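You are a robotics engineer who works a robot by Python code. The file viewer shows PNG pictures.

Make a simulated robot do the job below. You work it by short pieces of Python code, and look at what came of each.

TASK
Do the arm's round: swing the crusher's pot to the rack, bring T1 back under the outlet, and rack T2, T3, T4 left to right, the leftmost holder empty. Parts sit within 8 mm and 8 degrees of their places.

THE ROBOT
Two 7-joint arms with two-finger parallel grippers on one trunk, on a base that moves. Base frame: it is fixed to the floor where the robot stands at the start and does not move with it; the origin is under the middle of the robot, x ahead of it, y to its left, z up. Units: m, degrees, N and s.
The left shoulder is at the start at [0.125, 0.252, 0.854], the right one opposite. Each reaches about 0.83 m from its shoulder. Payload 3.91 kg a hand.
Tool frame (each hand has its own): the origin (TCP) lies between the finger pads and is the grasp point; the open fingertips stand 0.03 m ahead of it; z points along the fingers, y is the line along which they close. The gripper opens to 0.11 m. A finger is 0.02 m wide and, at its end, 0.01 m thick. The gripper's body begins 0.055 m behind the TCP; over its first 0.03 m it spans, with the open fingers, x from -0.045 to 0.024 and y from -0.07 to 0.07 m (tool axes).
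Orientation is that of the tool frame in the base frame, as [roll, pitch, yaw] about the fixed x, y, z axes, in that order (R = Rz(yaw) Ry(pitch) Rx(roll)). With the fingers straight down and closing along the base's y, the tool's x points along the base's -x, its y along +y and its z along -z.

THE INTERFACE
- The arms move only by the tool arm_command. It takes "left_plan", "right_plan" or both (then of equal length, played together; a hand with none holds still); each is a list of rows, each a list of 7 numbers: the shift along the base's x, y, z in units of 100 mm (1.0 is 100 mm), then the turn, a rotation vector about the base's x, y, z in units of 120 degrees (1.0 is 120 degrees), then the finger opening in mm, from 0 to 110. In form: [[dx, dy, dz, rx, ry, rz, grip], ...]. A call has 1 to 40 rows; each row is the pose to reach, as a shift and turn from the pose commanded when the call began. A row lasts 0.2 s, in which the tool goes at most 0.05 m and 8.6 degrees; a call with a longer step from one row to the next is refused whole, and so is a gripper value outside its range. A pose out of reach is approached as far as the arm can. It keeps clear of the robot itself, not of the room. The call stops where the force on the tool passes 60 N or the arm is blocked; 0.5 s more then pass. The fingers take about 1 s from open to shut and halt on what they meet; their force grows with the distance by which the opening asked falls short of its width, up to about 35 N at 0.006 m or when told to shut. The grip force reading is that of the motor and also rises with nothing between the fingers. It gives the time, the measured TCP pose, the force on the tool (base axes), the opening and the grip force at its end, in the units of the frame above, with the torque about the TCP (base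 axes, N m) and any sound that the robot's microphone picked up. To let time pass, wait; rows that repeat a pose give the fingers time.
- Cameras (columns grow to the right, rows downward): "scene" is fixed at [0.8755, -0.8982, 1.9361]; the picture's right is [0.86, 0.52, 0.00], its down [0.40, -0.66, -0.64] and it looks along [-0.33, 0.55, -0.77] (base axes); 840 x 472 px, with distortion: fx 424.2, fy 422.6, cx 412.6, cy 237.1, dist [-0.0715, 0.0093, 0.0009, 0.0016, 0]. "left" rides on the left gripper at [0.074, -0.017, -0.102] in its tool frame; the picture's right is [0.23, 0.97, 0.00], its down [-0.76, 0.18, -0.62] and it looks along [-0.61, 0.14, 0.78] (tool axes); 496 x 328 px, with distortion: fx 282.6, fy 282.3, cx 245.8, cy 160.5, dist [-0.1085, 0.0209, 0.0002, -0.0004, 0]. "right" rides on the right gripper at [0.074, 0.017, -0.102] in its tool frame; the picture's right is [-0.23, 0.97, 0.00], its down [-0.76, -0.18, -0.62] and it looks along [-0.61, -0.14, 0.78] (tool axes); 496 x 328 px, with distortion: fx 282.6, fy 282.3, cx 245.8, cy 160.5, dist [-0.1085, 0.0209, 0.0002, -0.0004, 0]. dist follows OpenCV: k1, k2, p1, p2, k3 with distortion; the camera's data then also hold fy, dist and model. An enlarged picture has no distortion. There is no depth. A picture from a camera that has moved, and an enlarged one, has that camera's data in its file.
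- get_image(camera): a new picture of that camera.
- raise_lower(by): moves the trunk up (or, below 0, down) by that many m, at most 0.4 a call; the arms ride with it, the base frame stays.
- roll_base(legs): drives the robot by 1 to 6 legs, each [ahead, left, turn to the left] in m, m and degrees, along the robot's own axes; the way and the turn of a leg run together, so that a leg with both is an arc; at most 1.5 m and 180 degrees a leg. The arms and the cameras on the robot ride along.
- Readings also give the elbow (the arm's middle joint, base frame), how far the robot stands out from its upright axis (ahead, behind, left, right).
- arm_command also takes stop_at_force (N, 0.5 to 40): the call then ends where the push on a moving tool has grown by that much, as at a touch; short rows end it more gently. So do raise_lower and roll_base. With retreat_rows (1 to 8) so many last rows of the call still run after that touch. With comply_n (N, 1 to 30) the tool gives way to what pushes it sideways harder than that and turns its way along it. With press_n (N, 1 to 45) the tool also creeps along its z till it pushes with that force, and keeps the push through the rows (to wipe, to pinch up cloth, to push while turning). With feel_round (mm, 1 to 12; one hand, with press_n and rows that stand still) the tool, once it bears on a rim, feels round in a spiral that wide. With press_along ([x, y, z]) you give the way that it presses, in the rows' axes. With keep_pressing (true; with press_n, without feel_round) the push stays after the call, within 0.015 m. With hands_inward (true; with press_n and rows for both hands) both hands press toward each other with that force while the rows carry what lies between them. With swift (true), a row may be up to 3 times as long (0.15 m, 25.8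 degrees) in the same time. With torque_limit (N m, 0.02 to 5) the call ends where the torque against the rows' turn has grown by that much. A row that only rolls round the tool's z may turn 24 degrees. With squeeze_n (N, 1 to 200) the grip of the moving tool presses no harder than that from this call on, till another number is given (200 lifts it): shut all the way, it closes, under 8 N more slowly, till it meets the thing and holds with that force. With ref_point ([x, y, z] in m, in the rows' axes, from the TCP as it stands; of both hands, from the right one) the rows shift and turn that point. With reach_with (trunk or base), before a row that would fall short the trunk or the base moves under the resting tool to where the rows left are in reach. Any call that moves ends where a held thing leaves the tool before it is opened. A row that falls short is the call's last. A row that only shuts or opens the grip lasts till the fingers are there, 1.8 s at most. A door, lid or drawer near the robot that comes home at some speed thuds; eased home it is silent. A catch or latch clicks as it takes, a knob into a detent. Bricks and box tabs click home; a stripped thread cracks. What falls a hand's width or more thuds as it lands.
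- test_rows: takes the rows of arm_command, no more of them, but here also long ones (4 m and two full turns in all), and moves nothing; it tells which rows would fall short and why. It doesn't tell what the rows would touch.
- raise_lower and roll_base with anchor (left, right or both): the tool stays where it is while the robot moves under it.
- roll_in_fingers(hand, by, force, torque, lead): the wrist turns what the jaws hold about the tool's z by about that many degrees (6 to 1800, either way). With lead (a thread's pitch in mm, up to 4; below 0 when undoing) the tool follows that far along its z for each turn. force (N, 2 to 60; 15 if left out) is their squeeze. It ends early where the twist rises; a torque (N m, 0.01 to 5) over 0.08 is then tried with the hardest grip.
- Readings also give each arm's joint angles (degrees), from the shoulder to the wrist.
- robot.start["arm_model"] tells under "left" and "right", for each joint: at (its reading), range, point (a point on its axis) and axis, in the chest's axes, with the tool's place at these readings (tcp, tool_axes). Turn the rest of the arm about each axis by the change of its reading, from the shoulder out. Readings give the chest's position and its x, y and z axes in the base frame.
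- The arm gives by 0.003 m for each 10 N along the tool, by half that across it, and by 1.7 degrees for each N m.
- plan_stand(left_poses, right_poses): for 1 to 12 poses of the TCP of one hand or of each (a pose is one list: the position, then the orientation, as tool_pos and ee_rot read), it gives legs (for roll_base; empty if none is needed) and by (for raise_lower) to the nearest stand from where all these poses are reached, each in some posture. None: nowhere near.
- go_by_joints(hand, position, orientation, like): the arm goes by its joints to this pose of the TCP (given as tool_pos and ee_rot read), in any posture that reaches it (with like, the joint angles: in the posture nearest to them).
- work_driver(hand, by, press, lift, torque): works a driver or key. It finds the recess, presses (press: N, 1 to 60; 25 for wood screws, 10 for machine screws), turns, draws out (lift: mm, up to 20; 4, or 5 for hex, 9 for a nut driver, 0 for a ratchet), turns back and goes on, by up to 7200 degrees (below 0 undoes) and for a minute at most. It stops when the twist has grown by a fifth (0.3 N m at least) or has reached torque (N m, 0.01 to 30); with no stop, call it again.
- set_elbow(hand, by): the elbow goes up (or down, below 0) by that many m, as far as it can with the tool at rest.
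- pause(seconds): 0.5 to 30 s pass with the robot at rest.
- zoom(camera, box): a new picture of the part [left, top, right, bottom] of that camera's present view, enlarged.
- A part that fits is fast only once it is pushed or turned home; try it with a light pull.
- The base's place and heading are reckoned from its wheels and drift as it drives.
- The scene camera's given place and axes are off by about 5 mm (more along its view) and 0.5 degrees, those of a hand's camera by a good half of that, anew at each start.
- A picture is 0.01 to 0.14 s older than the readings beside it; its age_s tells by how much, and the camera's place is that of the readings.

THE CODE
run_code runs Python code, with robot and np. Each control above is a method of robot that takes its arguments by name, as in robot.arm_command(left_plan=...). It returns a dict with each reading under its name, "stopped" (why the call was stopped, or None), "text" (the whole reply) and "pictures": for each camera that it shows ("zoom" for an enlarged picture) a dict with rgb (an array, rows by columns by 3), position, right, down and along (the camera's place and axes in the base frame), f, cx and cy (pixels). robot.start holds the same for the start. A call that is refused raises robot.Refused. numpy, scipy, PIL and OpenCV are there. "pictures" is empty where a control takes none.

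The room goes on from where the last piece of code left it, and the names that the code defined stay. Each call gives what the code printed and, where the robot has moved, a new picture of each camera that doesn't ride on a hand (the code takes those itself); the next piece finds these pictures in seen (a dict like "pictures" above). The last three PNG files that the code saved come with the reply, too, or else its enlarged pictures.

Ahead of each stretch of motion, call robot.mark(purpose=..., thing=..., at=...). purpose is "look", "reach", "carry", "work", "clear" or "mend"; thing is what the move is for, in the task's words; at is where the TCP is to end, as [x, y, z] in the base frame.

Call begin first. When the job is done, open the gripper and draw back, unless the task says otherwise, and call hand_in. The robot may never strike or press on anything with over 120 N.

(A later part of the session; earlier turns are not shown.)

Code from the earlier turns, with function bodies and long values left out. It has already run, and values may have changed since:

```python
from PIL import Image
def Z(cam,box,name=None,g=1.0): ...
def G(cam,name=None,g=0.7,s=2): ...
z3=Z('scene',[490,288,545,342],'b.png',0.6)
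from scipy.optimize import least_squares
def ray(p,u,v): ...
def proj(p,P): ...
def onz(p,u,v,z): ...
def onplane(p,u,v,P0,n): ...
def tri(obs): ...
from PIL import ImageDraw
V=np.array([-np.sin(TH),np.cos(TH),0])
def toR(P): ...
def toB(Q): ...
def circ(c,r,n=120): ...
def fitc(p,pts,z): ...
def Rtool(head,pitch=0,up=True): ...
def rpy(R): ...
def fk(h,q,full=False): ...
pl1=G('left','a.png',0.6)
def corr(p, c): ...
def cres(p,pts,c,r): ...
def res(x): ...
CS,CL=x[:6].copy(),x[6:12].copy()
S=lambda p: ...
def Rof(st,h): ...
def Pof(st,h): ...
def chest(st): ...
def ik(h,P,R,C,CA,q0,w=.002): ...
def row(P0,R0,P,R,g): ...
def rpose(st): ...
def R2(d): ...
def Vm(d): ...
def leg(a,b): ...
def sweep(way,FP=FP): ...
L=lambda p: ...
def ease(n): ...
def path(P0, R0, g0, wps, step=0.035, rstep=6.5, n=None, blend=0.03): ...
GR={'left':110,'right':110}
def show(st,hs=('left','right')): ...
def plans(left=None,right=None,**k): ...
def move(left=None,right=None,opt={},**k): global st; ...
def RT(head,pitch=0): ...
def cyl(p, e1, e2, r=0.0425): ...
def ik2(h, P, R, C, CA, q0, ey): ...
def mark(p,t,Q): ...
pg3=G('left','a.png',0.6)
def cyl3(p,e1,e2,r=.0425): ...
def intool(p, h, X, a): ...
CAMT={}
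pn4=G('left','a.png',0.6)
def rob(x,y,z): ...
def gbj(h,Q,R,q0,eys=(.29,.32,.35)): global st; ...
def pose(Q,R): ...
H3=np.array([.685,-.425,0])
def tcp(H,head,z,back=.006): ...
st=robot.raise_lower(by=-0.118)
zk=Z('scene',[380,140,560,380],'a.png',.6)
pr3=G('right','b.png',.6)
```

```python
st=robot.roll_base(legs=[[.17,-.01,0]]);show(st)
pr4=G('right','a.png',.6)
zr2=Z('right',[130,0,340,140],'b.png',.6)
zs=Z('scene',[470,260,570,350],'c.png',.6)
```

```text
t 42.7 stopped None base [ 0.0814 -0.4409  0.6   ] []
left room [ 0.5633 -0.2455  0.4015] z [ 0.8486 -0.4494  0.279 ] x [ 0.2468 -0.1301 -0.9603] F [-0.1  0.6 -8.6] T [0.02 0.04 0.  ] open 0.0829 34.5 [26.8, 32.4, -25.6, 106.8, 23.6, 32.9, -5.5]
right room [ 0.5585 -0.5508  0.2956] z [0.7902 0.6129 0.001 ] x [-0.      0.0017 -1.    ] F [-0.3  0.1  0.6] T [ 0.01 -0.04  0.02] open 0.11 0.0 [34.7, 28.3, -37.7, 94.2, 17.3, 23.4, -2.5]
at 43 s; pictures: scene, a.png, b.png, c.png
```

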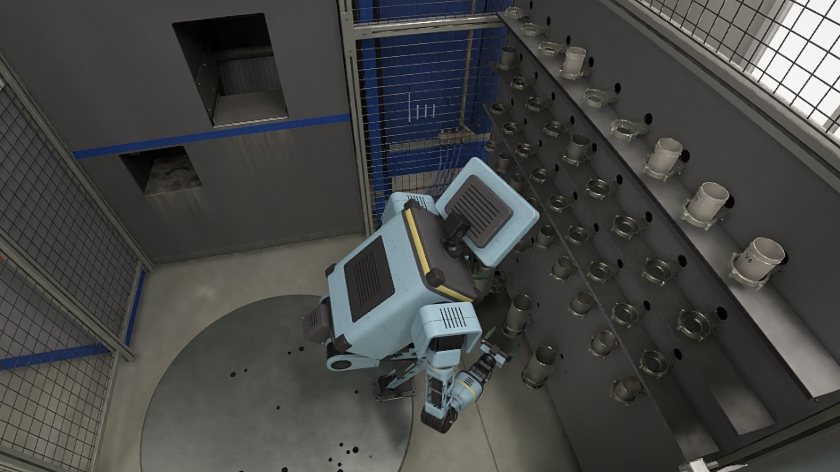

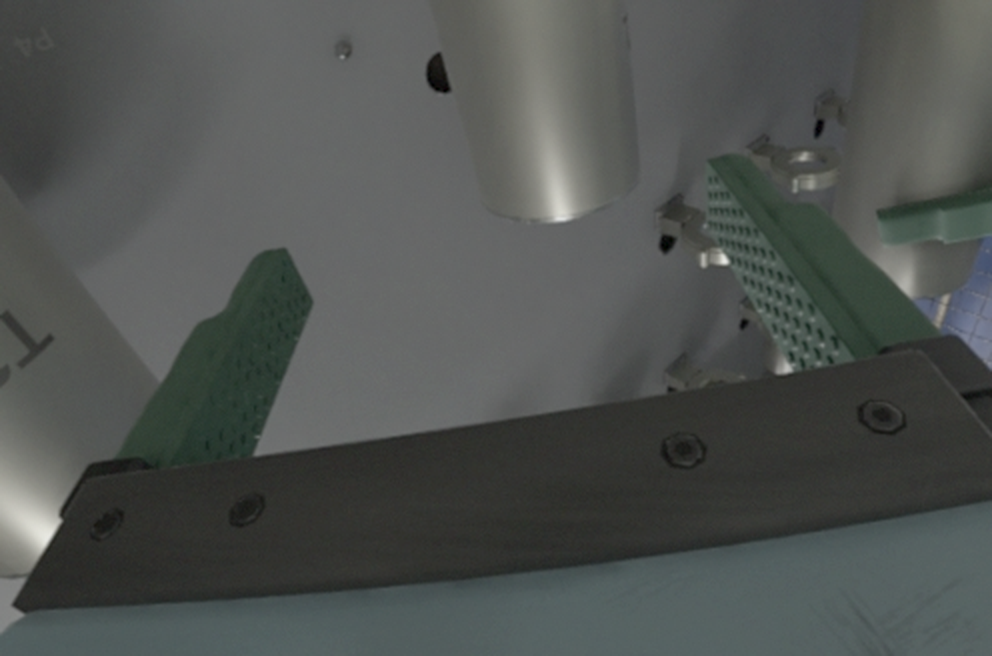

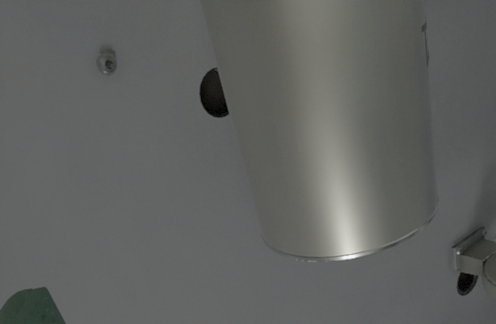

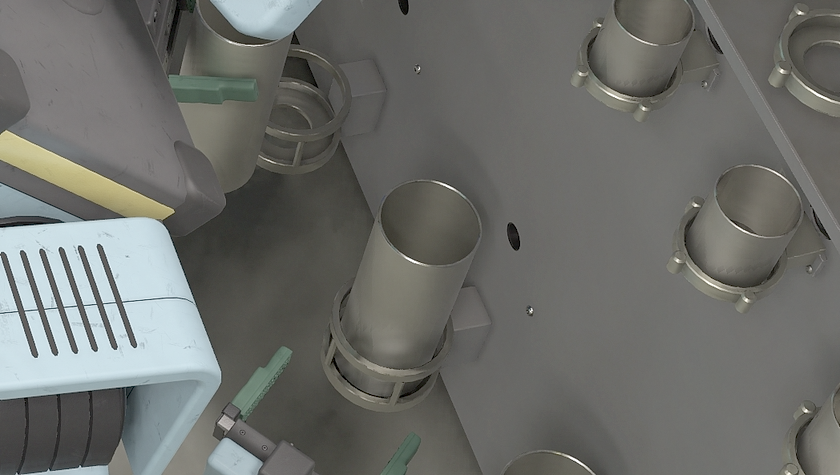

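```python
def toolcam(h,p):
    q=dict(p);q['position']=CAMT[h][0];q['right'],q['down'],q['along']=CAMT[h][1].T;return q
FE={'right':dict(t=[(286,249),(313,302),(707,161),(708,226)],s=[(106,524),(246,509),(684,450),(882,416)]),
    'left':dict(t=[(283,171),(283,238),(686,256),(659,305)],s=[(132,420),(308,450),(702,505),(832,519)])}
def hres(h,c,y):
    q=corr(toolcam(h,pl1 if h=='left' else pr4),c);xw,zt_,yw,sx,sz,y1,y2=y
    Pt=[[xw,-yw,zt_],[-xw,-yw,zt_],[xw,yw,zt_],[-xw,yw,zt_]];Ps=[[sx,-y1,sz],[sx,-y2,sz],[sx,y2,sz],[sx,y1,sz]]
    o=(np.array(FE[h]['t']+FE[h]['s'])-.5)/2
    return np.r_[((proj(q,np.array(Pt+Ps))-o)/.7).ravel(),(zt_-.03)/.001,(yw-.055)/.0005]
CH={}
for h in FE:
    s=least_squares(lambda x:np.r_[hres(h,x[:6],x[6:]),x[:3]/np.radians(.3),x[3:6]/.003],np.r_[np.zeros(6),.01,.03,.055,.024,-.065,.05,.025])
    CH[h]=s.x[:6];print(h,s.cost,np.degrees(s.x[:3]),s.x[3:])
print('CL',np.degrees(CL[:3]),CL[3:])
L2=lambda p:corr(p,CH['left']);R_=lambda p:corr(p,CH['right'])
print(intool(pg3,'left',*cyl3(L2(pg3),[(158.3,2),(149.3,195)],[(427.8,2),(305.8,221)])))
print('T1',cyl(R_(zr2),[(201,2),(261,232)],[(423,2),(437,190)]))
for z in(.35,.355):
    c,r,e=fitc(R_(zr2),[(264,240),(280,254),(310,262),(345,260),(385,248),(420,229),(436,212)],z);print(toR(c),r,e)
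```

```text
right 1.4194631264718225 [ 0.0488 -0.0165 -0.0768] [-0.0011 -0.0022  0.0033  0.0092  0.0296  0.0553  0.0231 -0.0629  0.0456
  0.0251]
left 5.711708395614628 [ 0.0347 -0.1287  0.0776] [ 0.003  -0.0007 -0.0029  0.0095  0.0302  0.0548  0.0205 -0.0604  0.0467
  0.0257]
CL [ 0.0587 -0.2431 -0.1617] [-0.0003 -0.0022 -0.0031]
(array([0.    , 0.0003, 0.0074]), array([-1.    , -0.008 ,  0.0075]))
T1 (array([ 0.6903, -0.4214]), array([30.54, 30.45]), array([47.87, 47.95]))
[ 0.6802 -0.4301  0.35  ] 0.040133626060400676 0.0008127345377535455
[ 0.6884 -0.4234  0.355 ] 0.04171525053473827 0.0008447635617370303
at 43 s; pictures: none, as the robot has not moved
```

```python
H3=np.array([.690,-.4215,0])
mark('reach','T1',tcp(H3,35,.296))
move(right=[(toB(tcp(H3,35,.296,.09)),RT(35),110),(toB(tcp(H3,35,.296)),RT(35),110)],step=.025)
pg4=G('right','a.png',.6)
zs=Z('scene',[490,288,545,342],'b.png',.6)
```

```text
t 45.4 stopped None base [ 0.0821 -0.4408  0.6   ] []
right room [ 0.6842 -0.4249  0.2975] z [0.8192 0.5736 0.0007] x [ 0.0025 -0.0024 -1.    ] F [-0.3  0.8 -0.2] T [ 0.   -0.01  0.  ] open 0.11 0.1 [53.8, 5.2, -39.0, 71.5, 14.6, 16.9, -6.3]
at 45 s; pictures: scene, a.png, b.png
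```

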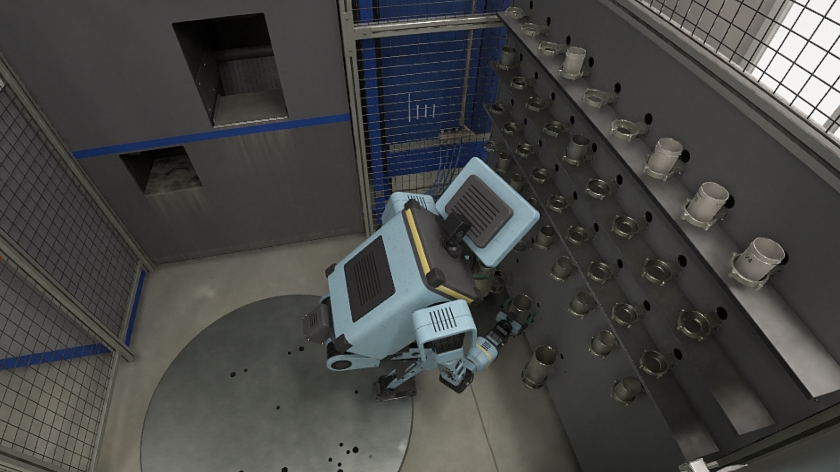

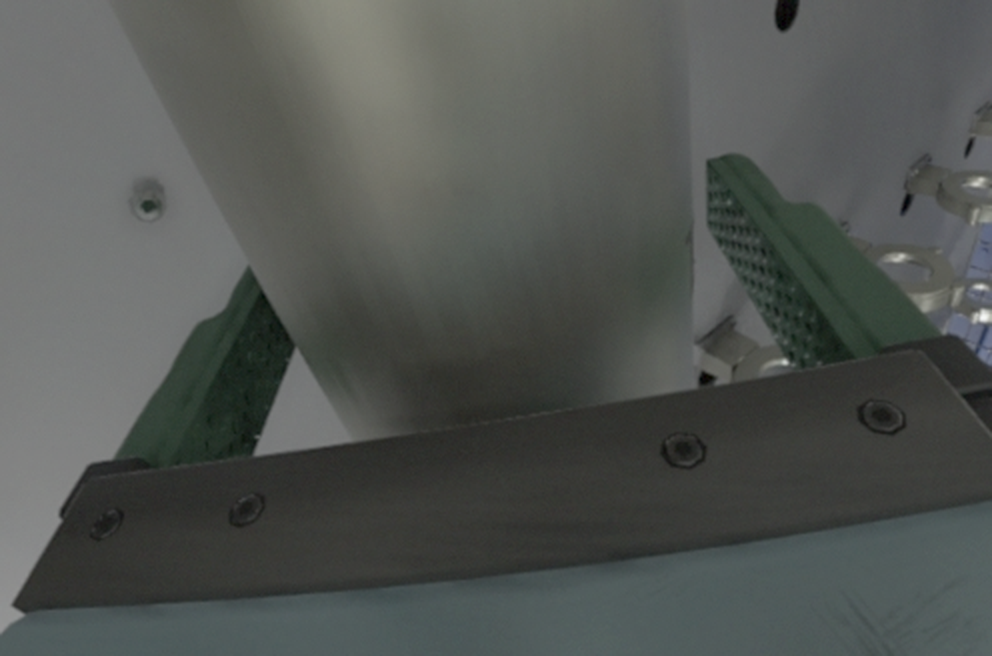

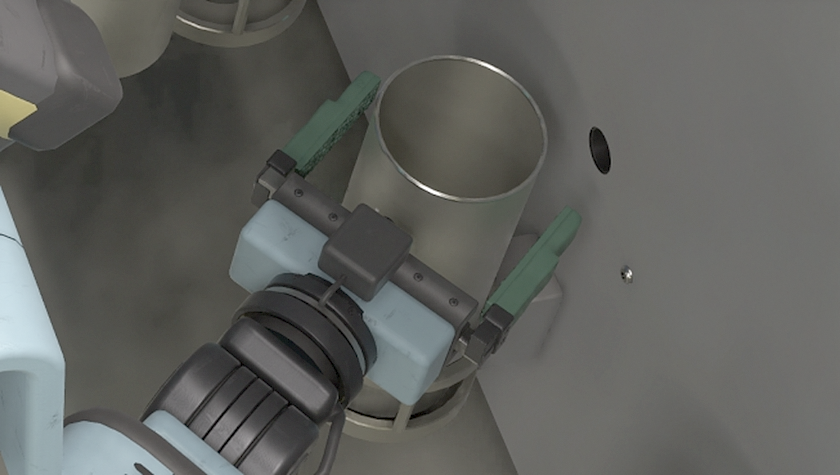

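```python
X,a=cyl3(R_(pg4),[(55,2),(176,218)],[(344,2),(346,190)]);print(intool(pg4,'right',X,a),toR(X+a*(.2-X[2])/a[2]))
st=robot.arm_command(right_plan=[[0,0,0,0,0,0,70]]);GR['right']=70;show(st,['right'])
g1=toR(Pof(st,'right'));R=Rof(st,'right')
pg5=G('right')
mark('carry','T1',[-.82,.58,.70])
move(right=[(toB(g1+[0,0,.088]),R,70)],step=.015)
pg6=G('right','a.png',.6)
zs=Z('scene',[485,270,555,345],'b.png',.6)
```

```text
(array([0.    , 0.0002, 0.004 ]), array([-0.9999, -0.007 ,  0.0129])) [ 0.6875 -0.4244  0.2   ]
t 47.0 stopped None base [ 0.0821 -0.4408  0.6   ] []
right room [ 0.686  -0.4257  0.297 ] z [ 0.8191  0.5736 -0.0035] x [-0.0029 -0.0019 -1.    ] F [-2.   0.1  0.1] T [ 0.02  0.13 -0.01] open 0.0851 35.2 [54.0, 5.2, -39.1, 71.4, 14.8, 16.6, -6.0]
t 48.7 stopped None base [ 0.0821 -0.4408  0.6   ] []
right room [ 0.6858 -0.4269  0.3844] z [ 0.8192  0.5736 -0.0019] x [ 0.0012 -0.0051 -1.    ] F [ 0.6 -0.4 -8.5] T [-0.04  0.02 -0.01] open 0.0851 35.1 [49.7, 6.2, -34.2, 92.4, 14.1, -0.7, -7.9]
at 49 s; pictures: scene, a.png, b.png
```

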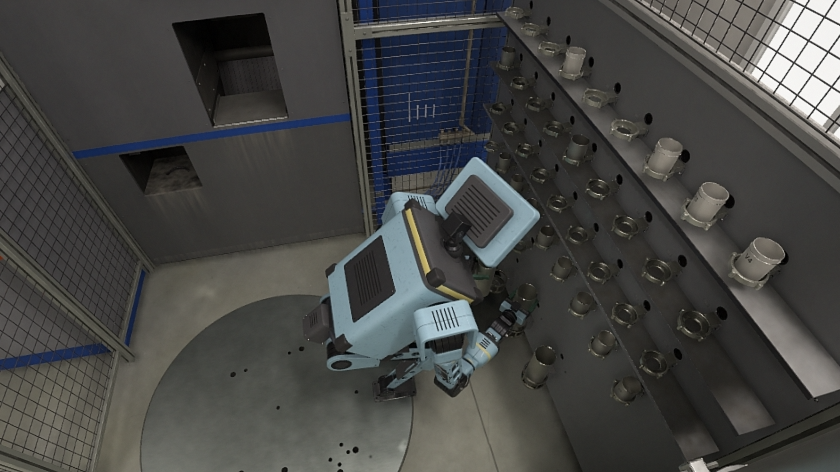

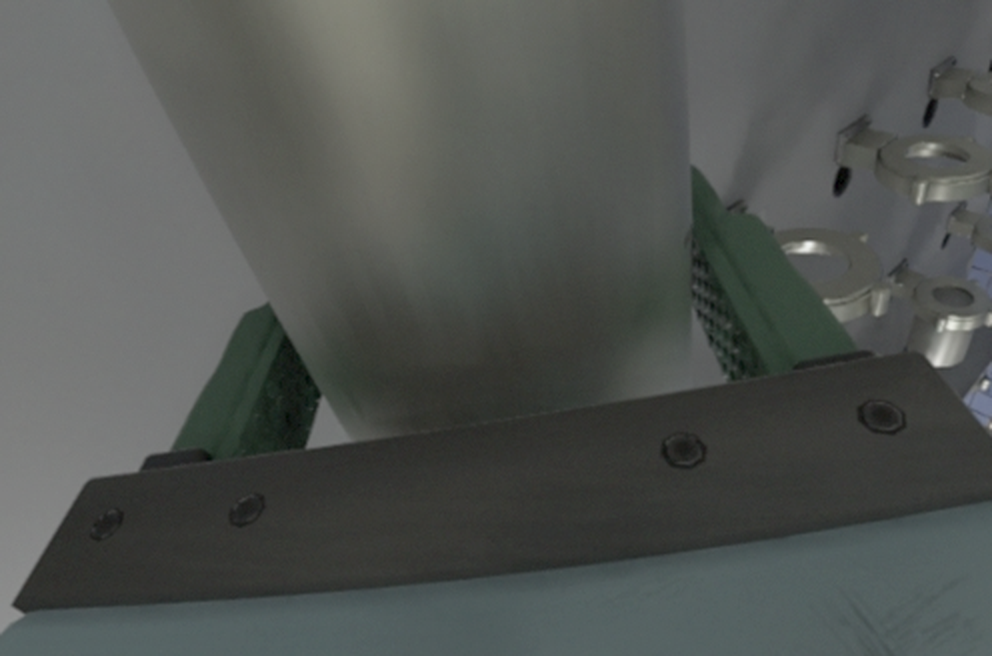

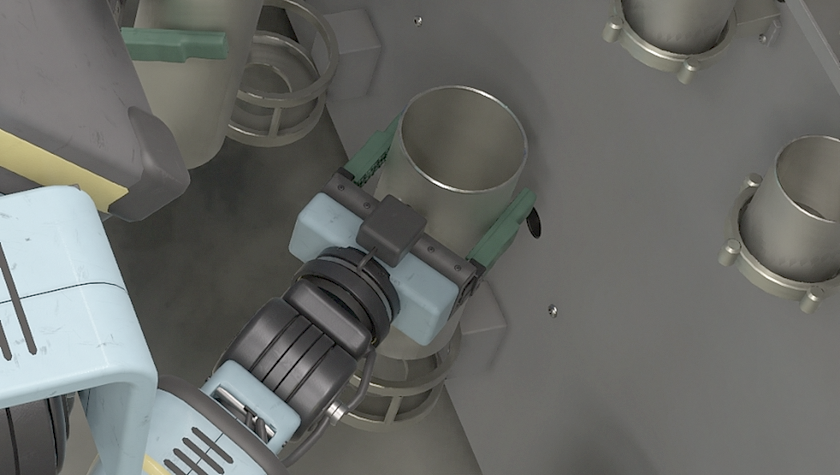

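```python
for z in(.2,.21,.22):print(z,cres(S(zs),[(385,357),(410,359),(435,352),(452,338)],toB([.689,-.399,z]),.0425))
Xt,at=intool(pn4,'left',*cyl3(L2(pn4),[(138.3,2),(157.3,196)],[(493.8,2),(357.8,157)]));print(Xt,at)
RL=RT(-30,-16.3)
H3=np.array([.689,-.4235,0])
gl=tcp(H3,-30,.383,.008)
mark('carry',"the crusher's pot (T3)",tcp(H3,-30,.297,.008))
move(left=[(toB([.60,-.31,.40]),RL,70),(toB(gl+[0,0,.008]),RL,70),(toB(gl),RL,70)],right=[(toB([.615,-.50,.39]),RT(30),70),(toB([.555,-.63,.385]),RT(18),70)],step=.025)
zs=Z('scene',[485,270,555,345],'b.png',.6)
pg7=G('left','a.png',.6);pg8=G('right','c.png',.6)
```

```text
0.2 [-0.0054 -0.0048 -0.0016  0.0027]
0.21 [0.0005 0.0001 0.001  0.0029]
0.22 [0.0065 0.0053 0.0043 0.0039]
[0.     0.0007 0.0081] [-0.9579  0.0123  0.2867]
t 51.2 stopped None base [ 0.0821 -0.4408  0.6   ] []
left room [ 0.6823 -0.4212  0.383 ] z [ 0.831  -0.4813  0.279 ] x [ 0.2401 -0.142  -0.9603] F [ 1.   0.6 -8.5] T [0.03 0.04 0.02] open 0.0829 34.8 [51.2, 6.9, -36.7, 81.2, 17.5, 26.4, -9.8]
right room [ 0.555  -0.6284  0.3851] z [ 0.9494  0.314  -0.0017] x [-0.0032  0.0042 -1.    ] F [-1.3  0.7 -8.3] T [-0.03 -0.    0.  ] open 0.0851 35.0 [14.5, 17.1, -12.2, 117.9, 14.3, 8.2, -6.6]
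at 51 s; pictures: scene, b.png, a.png, c.png
```

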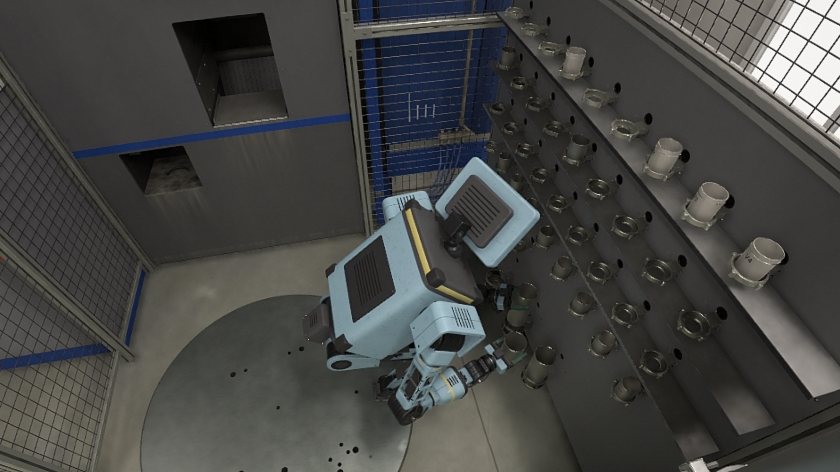

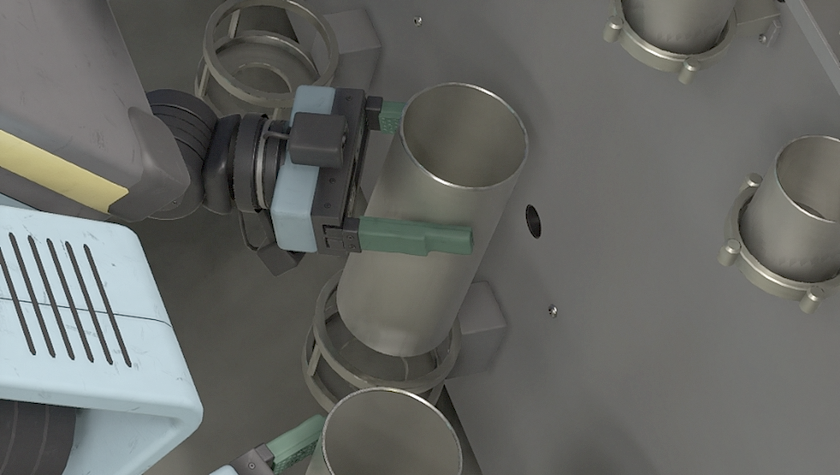

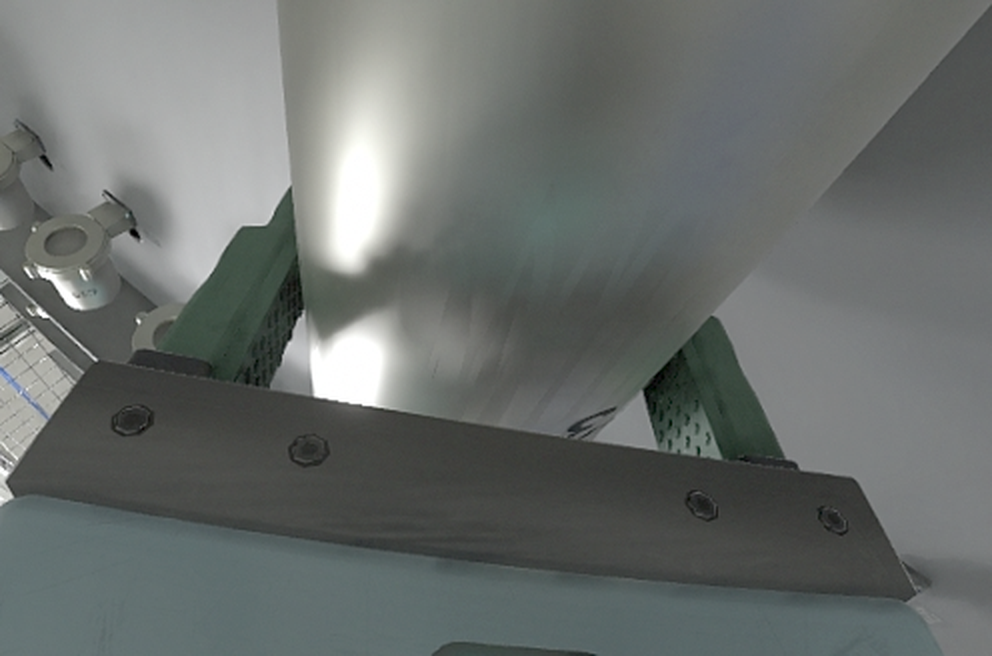

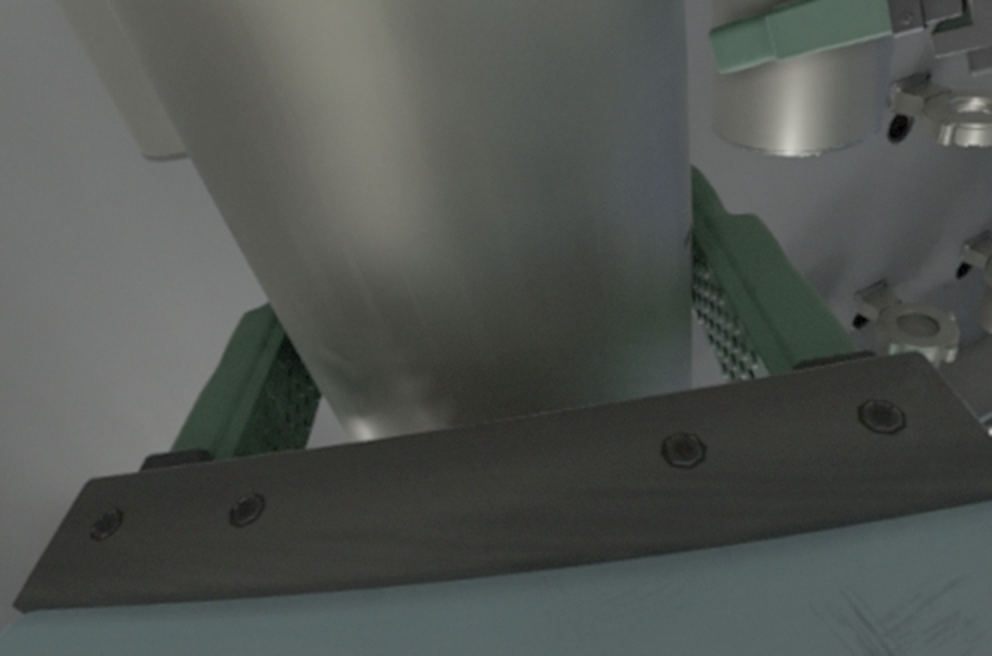

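```python
def overlay(p,items,name,g=.6,s=1.5):
    im=Image.fromarray((255*(p['rgb']/255.)**g).astype(np.uint8));im=im.resize((int(im.width*s),int(im.height*s)),Image.LANCZOS);d=ImageDraw.Draw(im)
    for c,r,col in items:
        for u,v in (proj(p,circ(toB(c),r,60))+.5)*s-.5:d.ellipse([u-1,v-1,u+1,v+1],fill=col)
    im.save(name)
c,r,e=fitc(S(zs),[(337,300),(341,322),(355,341),(380,353),(405,356),(430,351),(448,335)],.21);print('bottom',toR(c),r,e)
c2,r2,e=fitc(S(zs),[(455,82),(420,91),(402,115),(404,145),(430,175),(472,189),(510,177),(528,145),(518,113),(490,90)],.44);print('rim',toR(c2),r2,e)
c3,r3,e=fitc(S(z3),[(335,217),(308,243),(295,280),(303,320),(335,356),(380,378),(430,382),(470,366),(493,340),(501,310)],.187);print('ring',toR(c3),r3,e)
zs2=Z('scene',[495,305,535,338])
overlay(S(zs2),[(toR(c3),.0545,'red'),(toR(c3),.0475,'red'),(toR(c),.0425,'lime')],'a.png')
```

```text
bottom [ 0.6887 -0.3977  0.21  ] 0.042462164177151 0.0014664423553598788
rim [ 0.6925 -0.3985  0.44  ] 0.04225718322410887 0.0008309340268042656
ring [ 0.6874 -0.4     0.187 ] 0.053803759679802415 0.001405053933785927
at 51 s; pictures: a.png
```

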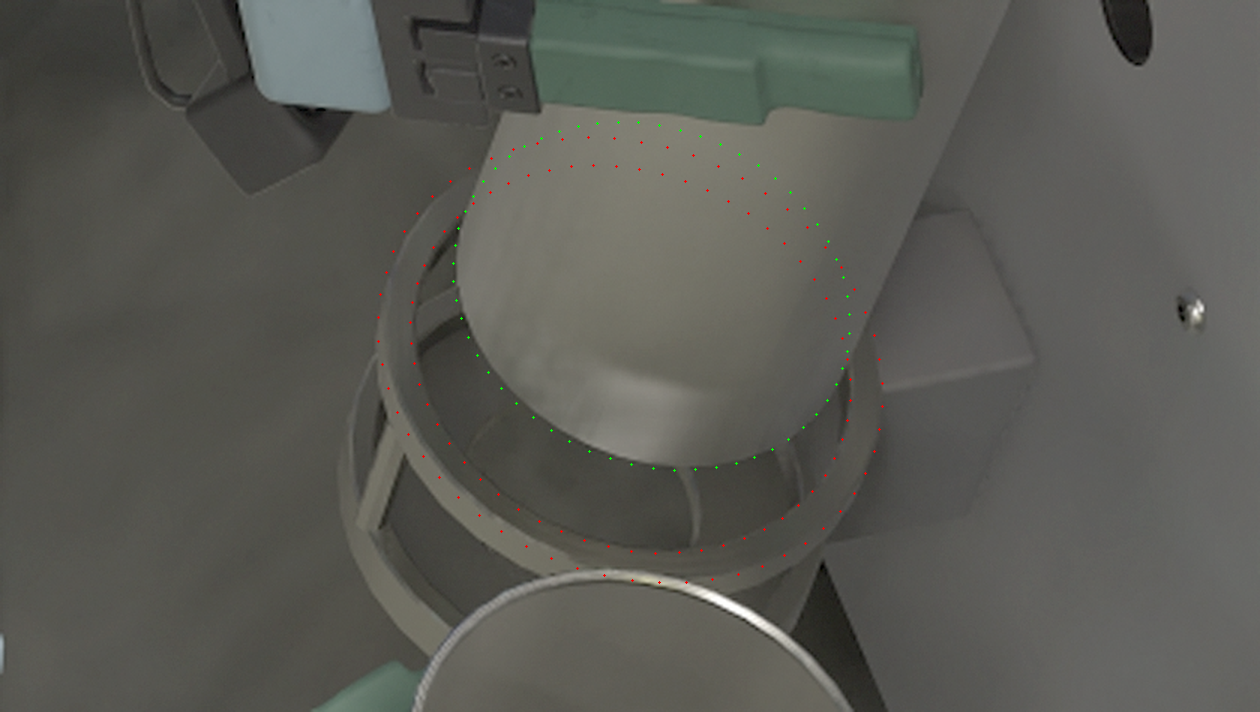

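```python
def lower(h,dxy,zc,rv=(0,0,0),over=.004,f=5):
    # trim sideways in the first rows, go down to just above the contact height zc, then creep
    global st
    z0=Pof(st,h)[2];D=z0-(zc+.005);n=max(2,int(np.ceil(D/.005)))
    dz=list(-D*np.arange(1,n+1)/n)+list(-D-.0012*np.arange(1,int(np.ceil((.005+over)/.0012))+1))
    rows=[]
    for i,z in enumerate(dz):
        k=min(1,(i+1)/2)
        rows.append([float(v) for v in np.r_[toB([dxy[0]*k,dxy[1]*k,z])*10,toB(np.array(rv)*k)/120,GR[h]]])
    st=robot.arm_command(**{h+'_plan':rows},stop_at_force=f);show(st,[h])
lower('left',(-.0035,-.001),.296,rv=(0,-.6,0))
zs=Z('scene',[485,270,555,345],'b.png',.6)
```

```text
t 56.8 stopped stopped in row 25 (left hand): the force on the tool changed by as much as was asked; the commanded pose now lies on the row's line, as far along as the tool got base [ 0.0821 -0.4408  0.6   ] []
left room [ 0.6811 -0.4203  0.2948] z [ 0.8267 -0.4818  0.2907] x [ 0.253  -0.1431 -0.9568] F [ 0.4  0.  -7.3] T [-0.02 -0.05  0.  ] open 0.0829 35.6 [57.5, 2.5, -40.3, 53.9, 14.9, 46.8, -5.1]
at 57 s; pictures: scene, b.png
```

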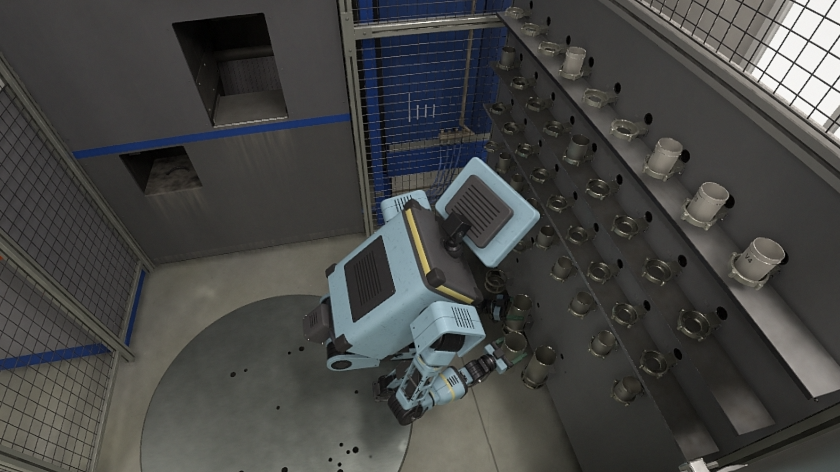

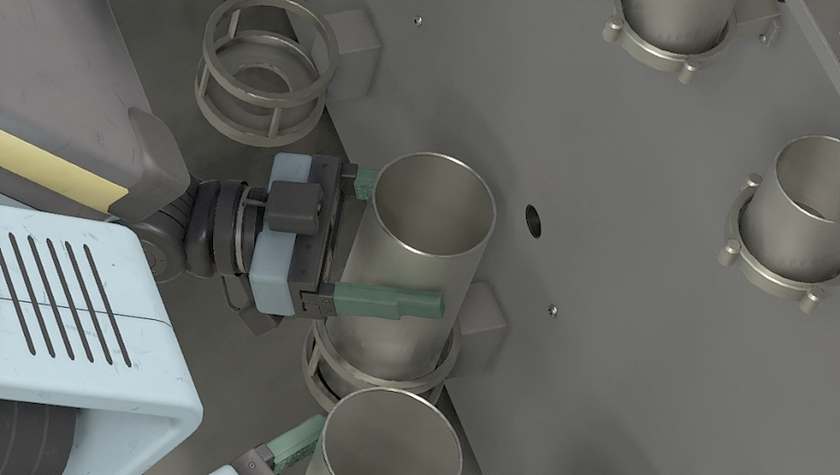

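```python
c2,r2,e=fitc(S(zs),[(425,152),(392,161),(374,185),(377,218),(402,244),(440,257),(477,246),(496,214),(486,182),(460,160)],.353);print('rim',toR(c2),r2,e)
p0=toR(Pof(st,'left'));R=Rof(st,'left')
rest=rob(.46,.17,.315)
mark('clear',"the crusher's pot (T3)",rest)
st=robot.arm_command(left_plan=[[0,0,0,0,0,0,110]]);GR['left']=110
d=np.array([np.cos(np.radians(-30)),np.sin(np.radians(-30)),0])
move(left=[(toB(p0-.095*d),R,110),(toB(rest),RT(-28),110)],step=.028)
zs=Z('scene',[485,270,555,345],'b.png',.6);pl=G('left','a.png',.6)
```

```text
rim [ 0.6896 -0.3983  0.353 ] 0.042342766936247646 0.0009377756953556499
t 59.7 stopped None base [ 0.0821 -0.4408  0.5   ] []
left room [ 0.5384 -0.2654  0.3153] z [ 0.8838 -0.4679 -0.0065] x [-0.0031  0.0082 -1.    ] F [ 0.  -0.7  0.3] T [0.03 0.02 0.01] open 0.1095 0.0 [23.4, 28.3, -26.6, 102.2, 21.0, 22.0, -8.0]
at 60 s; pictures: scene, b.png, a.png
```

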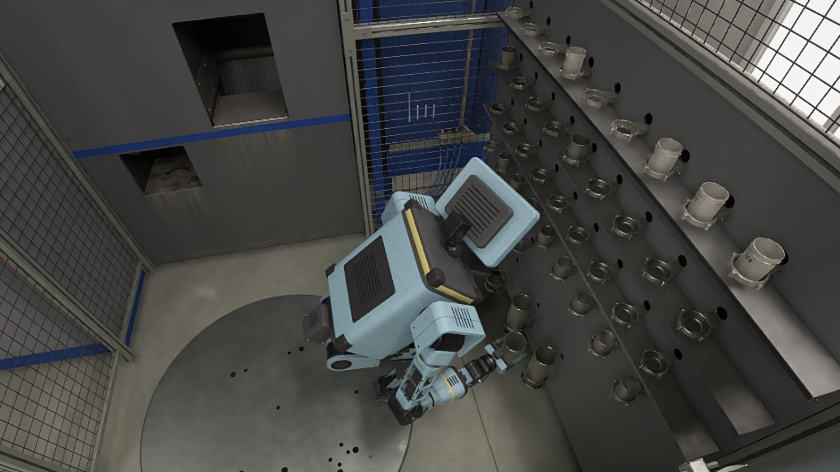

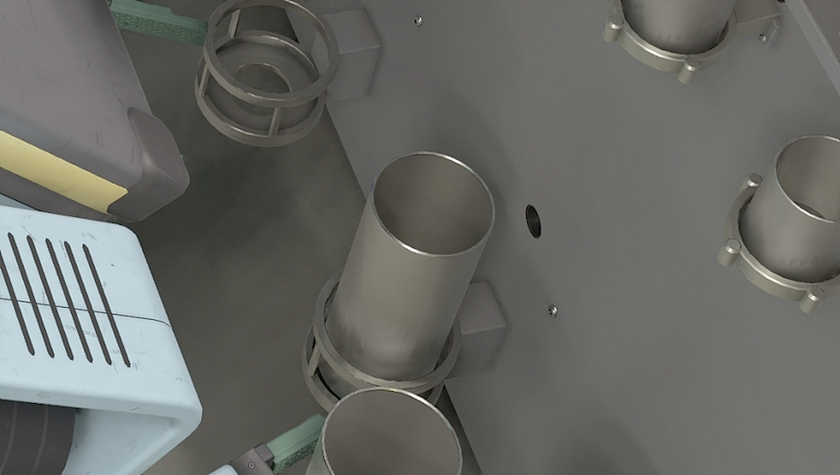

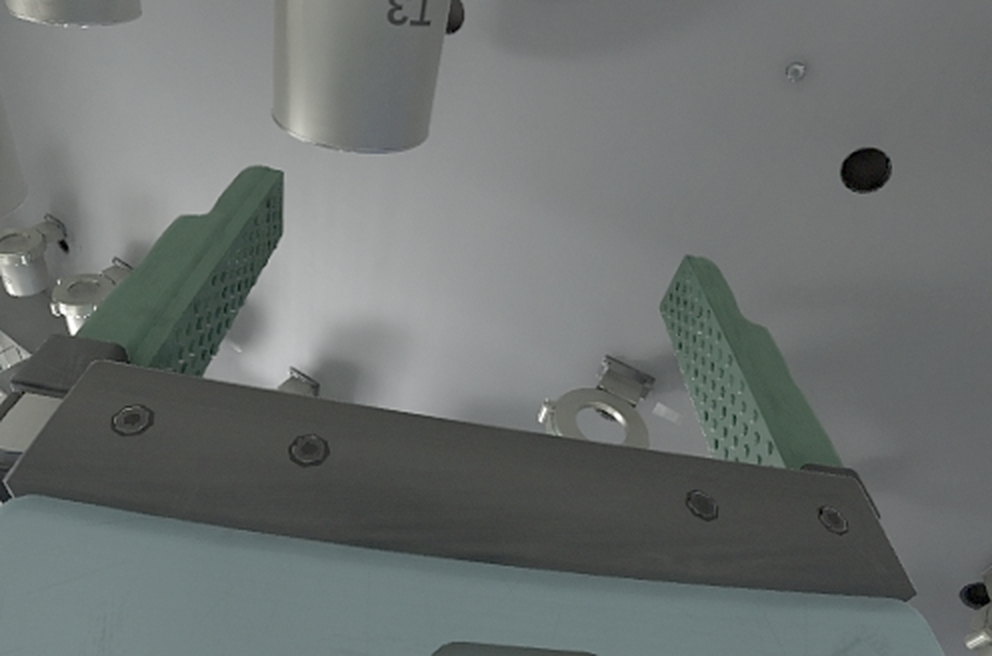

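```python
print(st['stands out'])
FP3=np.array([(.52,.2),(.53,-.2),(.07,.48),(0,.32),(.05,-.43),(-.322,.2),(-.322,-.2)])
way=[[.082,-.416,.7],[-.15,-.41,8],[-.56,-.33,80]]
sweep(way,FP3)
mark('carry','T1',[-.82,.58,.695])
st=robot.roll_base(legs=[leg(a,b) for a,b in zip(way[:-1],way[1:])]);show(st)
st=robot.raise_lower(by=.29);show(st);print(st['text'].split('right_elbow')[1])
pl5=G('left','a.png',.6);pr5=G('right','b.png',.6)
```

```text
[0.518, 0.308, 0.475, 0.409]
[-0.231, 0.0236, 7.3] u -0.497 0.614 v -0.845 0.076
[-0.2559, 0.366, 72.0] u -1.021 0.403 v -0.829 0.254
t 64.8 stopped None base [-0.5618 -0.3526 78.    ] []
left room [-0.6307  0.1322  0.3151] z [ 0.6494  0.7604 -0.0036] x [-0.0069  0.0012 -1.    ] F [-0.2 -0.1  0.3] T [-0.01 -0.02  0.  ] open 0.1095 0.1 [23.4, 28.2, -26.6, 102.2, 20.9, 22.1, -8.1]
right room [-0.2736  0.0674  0.3855] z [-0.1028  0.9947 -0.0016] x [-0.0048 -0.0021 -1.    ] F [-0.1 -0.  -8.1] T [0. 0. 0.] open 0.0851 35.1 [14.6, 17.1, -12.3, 117.8, 14.3, 8.2, -6.7]
t 69.0 stopped None base [-0.562  -0.3526 78.    ] []
left room [-0.631   0.1321  0.6055] z [ 0.6468  0.7627 -0.0057] x [-0.0087 -0.     -1.    ] F [ 1.   0.7 -0.6] T [ 0.01  0.01 -0.04] open 0.1095 0.0 [20.6, 25.3, -26.1, 95.9, 12.9, 17.2, 3.0]
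right room [-0.2748  0.0675  0.6729] z [-0.1011  0.9949 -0.0052] x [-0.0041 -0.0056 -1.    ] F [ 0.2  0.5 -8.7] T [-0.02  0.02  0.03] open 0.0851 35.0 [13.7, 16.3, -13.0, 111.3, 10.0, 2.3, 0.5]
: [0.1278, -0.4676, 0.7175]
trunk travel left (down, up): [-0.291, 0.224]
robot x, y, heading: [-0.1672, -0.6421, 121.3]
stands out: [0.518, 0.317, 0.458, 0.404]
chest position: [-0.1996, -0.5853, 1.0404]
chest axes: [[-0.4313, 0.7064, -0.5612], [-0.8536, -0.5209, 0.0002], [-0.2922, 0.4791, 0.8277]]
at 69 s; pictures: scene, a.png, b.png
```

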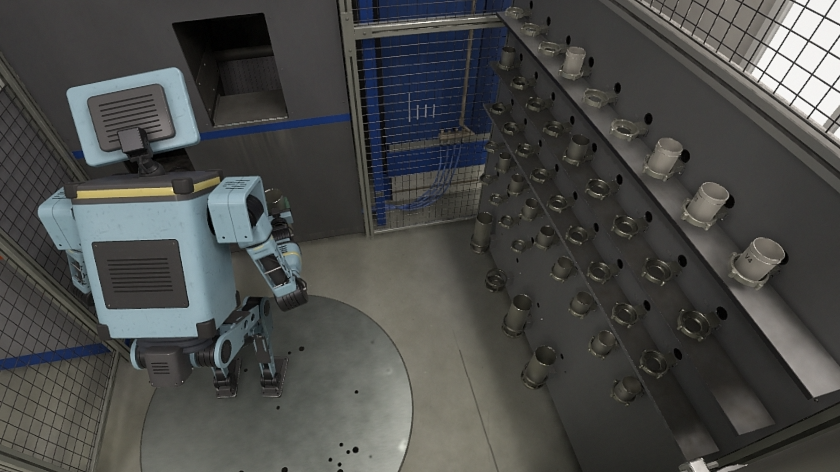

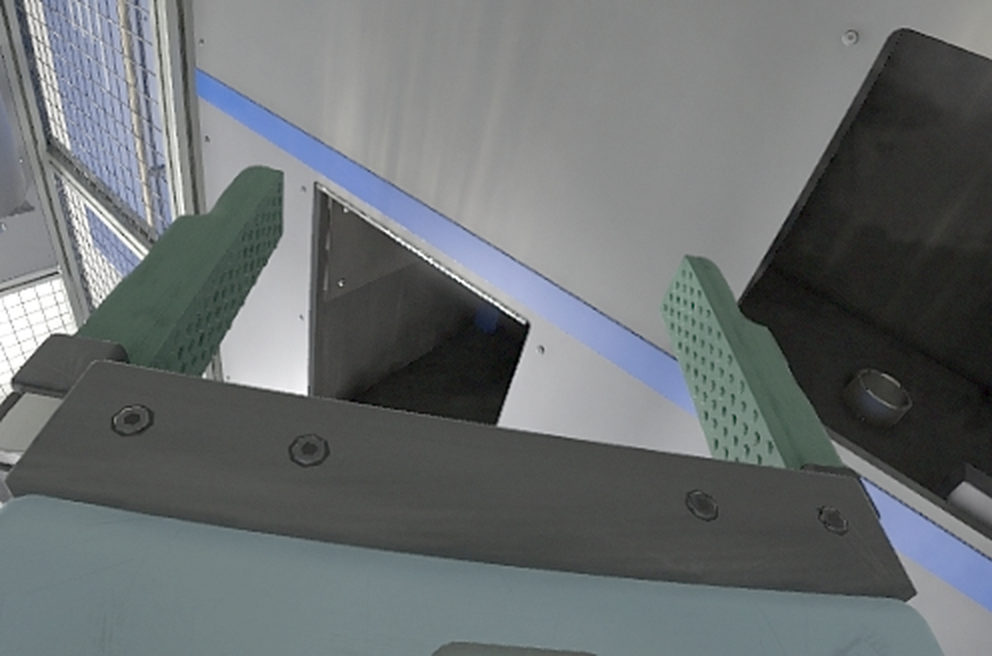

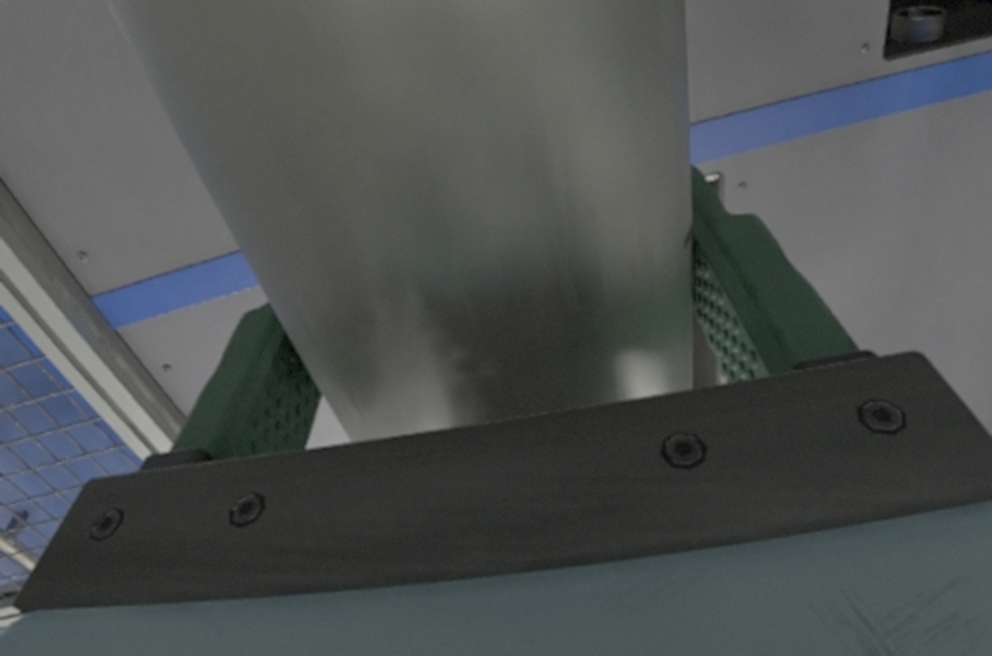

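```python
zo5=Z('left',[400,172,480,225],'a.png',.5)
zo6=Z('right',[415,0,495,53],'b.png',.5)
zo7=Z('left',[410,0,490,53],'c.png',.6)
```

```text
at 69 s; pictures: a.png, b.png, c.png
```

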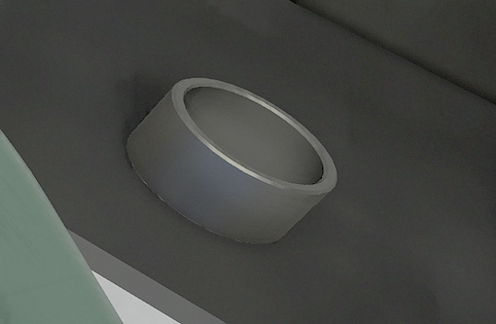

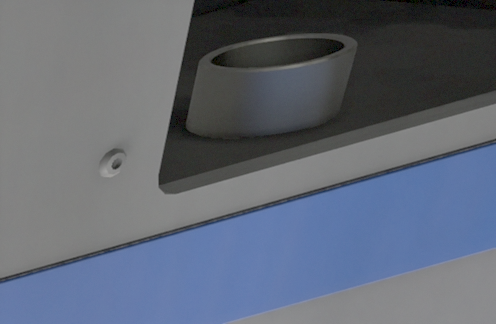

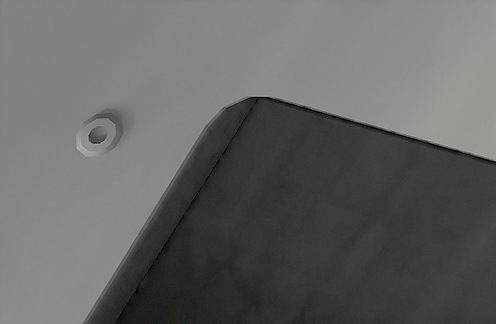

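```python
O,e=tri([(L2(zo5),255,135),(R_(zo6),278,52)]);print(toR(O),e)
outl5=[(172,95),(180,81),(200,78),(240,87),(280,109),(315,138),(336,170),(332,189),(310,194),(270,185),(225,161),(188,127)]
for z in(.78,.787,.795):c,r,e=fitc(L2(zo5),outl5,z);print(toR(c),r,e)
# stripe's lower edge
for z in(.79,.795):
    A=[toR(onz(L2(pl5),99,34,z)),toR(onz(L2(pl5),335,177,z)),toR(onz(L2(pl5),494,280,z)),toR(onz(R_(pr5),47,147.5,z)),toR(onz(R_(zo6),494,142,z))];print(np.array(A))
# trial paths in the robot's frame
hd=rpose(st)[2]
for (x,y,h) in((.66,.05,12),(.68,.08,12),(.70,.1,12)):
    H=rob(x,y,0)
    w=[(toB(tcp(H,hd+h,.705,.23)),RT(hd+h),70),(toB(tcp(H,hd+h,.705)),RT(hd+h),70),(toB(tcp(H,hd+h,.69)),RT(hd+h),70)]
    print(robot.test_rows(**plans(right=w,left=[(toB(rob(.40,.25,.58)),RT(hd-10),110)],blend=.001))['text'])
```

```text
[-0.7906  0.586   0.7947] [0.0004, 0.0004]
[-0.7843  0.5552  0.78  ] 0.02511032758035834 0.0007888954439916641
[-0.787   0.5695  0.787 ] 0.025812791697469424 0.0008109648787958251
[-0.7901  0.5859  0.795 ] 0.02661560783131075 0.0008361870899774929
[[ 0.0747  0.408   0.79  ]
 [-0.626   0.431   0.79  ]
 [-0.885   0.4351  0.79  ]
 [ 0.0902  0.3954  0.79  ]
 [-0.7368  0.4227  0.79  ]]
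[[ 0.0893  0.4151  0.795 ]
 [-0.6249  0.4385  0.795 ]
 [-0.8888  0.4427  0.795 ]
 [ 0.1001  0.4069  0.795 ]
 [-0.749   0.4349  0.795 ]]
every row is in reach
every row is in reach
every row is in reach
at 69 s; pictures: scene
```

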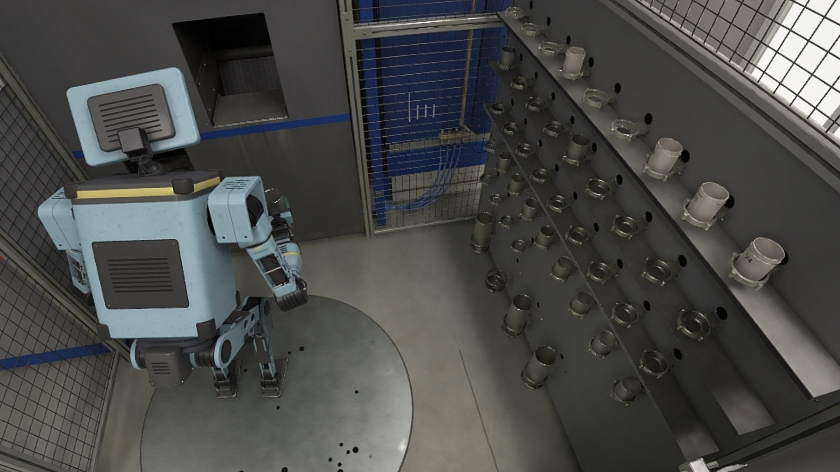

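```python
H=rob(.67,.125,0);h=13
w=[(toB(tcp(H,hd+h,.705,.24)),RT(hd+h),70),(toB(tcp(H,hd+h,.705,-.02)),RT(hd+h),70),(toB(tcp(H,hd+h,.69,-.02)),RT(hd+h),70)]
lw=[(toB(rob(.42,.255,.585)),RT(hd-8),110)]
t=robot.test_rows(**plans(right=w,left=lw,blend=.001))['text'];print(t)
if 'every row' in t:
    move(right=w[:1],left=lw,step=.03);print(st['stands out'])
    zs=Z('scene',[0,120,340,420],'a.png',.6)
```

```text
right hand would fall short: row 16 (row 16: the arm would meet the robot's body; short by 0.015 m and 0.0 degrees; the last pose is in reach with the trunk moved by -0.1 m; with reach_with the robot looks for a place from which the rows are in reach)
at 69 s; pictures: scene
```

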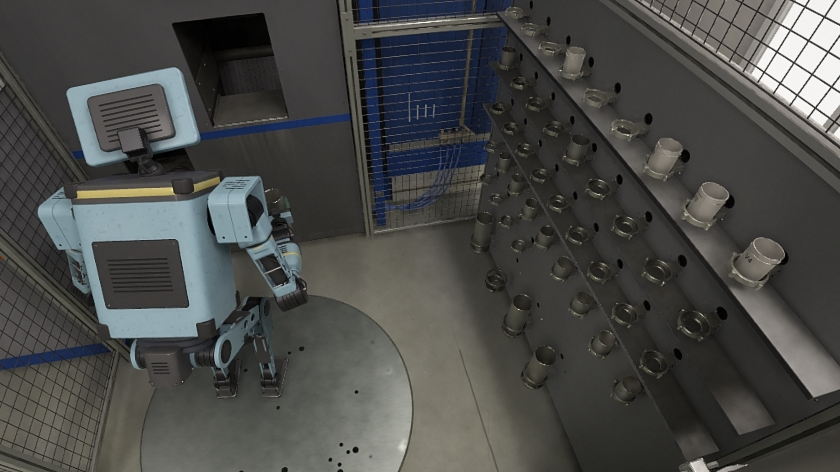

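```python
H=rob(.665,.095,0);h=12
w=[(toB(tcp(H,hd+h,.705,.25)),RT(hd+h),70),(toB(tcp(H,hd+h,.705,-.02)),RT(hd+h),70),(toB(tcp(H,hd+h,.69,-.02)),RT(hd+h),70)]
lw=[(toB(rob(.43,.235,.585)),RT(hd-10),110)]
t=robot.test_rows(**plans(right=w,left=lw,blend=.001))['text'];print(t)
if 'every row' in t:
    move(right=w[:1],left=lw,step=.03);print(st['stands out'])
    e=toR(st['left_elbow']);print(R2(-hd)@(e[:2]-rpose(st)[:2]))
    goal=np.r_[np.array([-.789,.58])-R2(94.3)@[.665,.095],94.3];print(goal)
    so=st['stands out']
    FP4=np.array([(.47,.3),(so[0],.0),(.05,so[2]),(0,.32),(.15,-so[3]),(-.322,.2),(-.322,-.2)])
    sweep([rpose(st),goal],FP4)
    pl6=G('left','a.png',.6);pr6=G('right','b.png',.6)
```

```text
every row is in reach
t 73.5 stopped None base [-0.562  -0.3526 78.    ] []
left room [-0.7011  0.1168  0.5838] z [ 0.3762  0.9265 -0.0013] x [-0.0016 -0.0007 -1.    ] F [0.7 0.  0. ] T [-0.    0.01 -0.02] open 0.1095 0.0 [9.5, 13.4, -10.6, 95.7, 13.7, 21.0, -5.4]
right room [-0.517   0.0683  0.7077] z [ 0.0035  1.     -0.0004] x [-0.0035 -0.0004 -1.    ] F [-0.1 -0.6 -8. ] T [-0.01 -0.03  0.02] open 0.0851 35.1 [19.1, -2.9, -46.2, 104.6, 86.8, 32.1, -101.0]
[0.473, 0.317, 0.387, 0.316]
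[-0.0264  0.3242]
[-0.6444 -0.076  94.3   ]
[0.2714, 0.1011, 16.3] u -1.034 -0.222 v -0.709 0.396
at 74 s; pictures: scene, a.png, b.png
```

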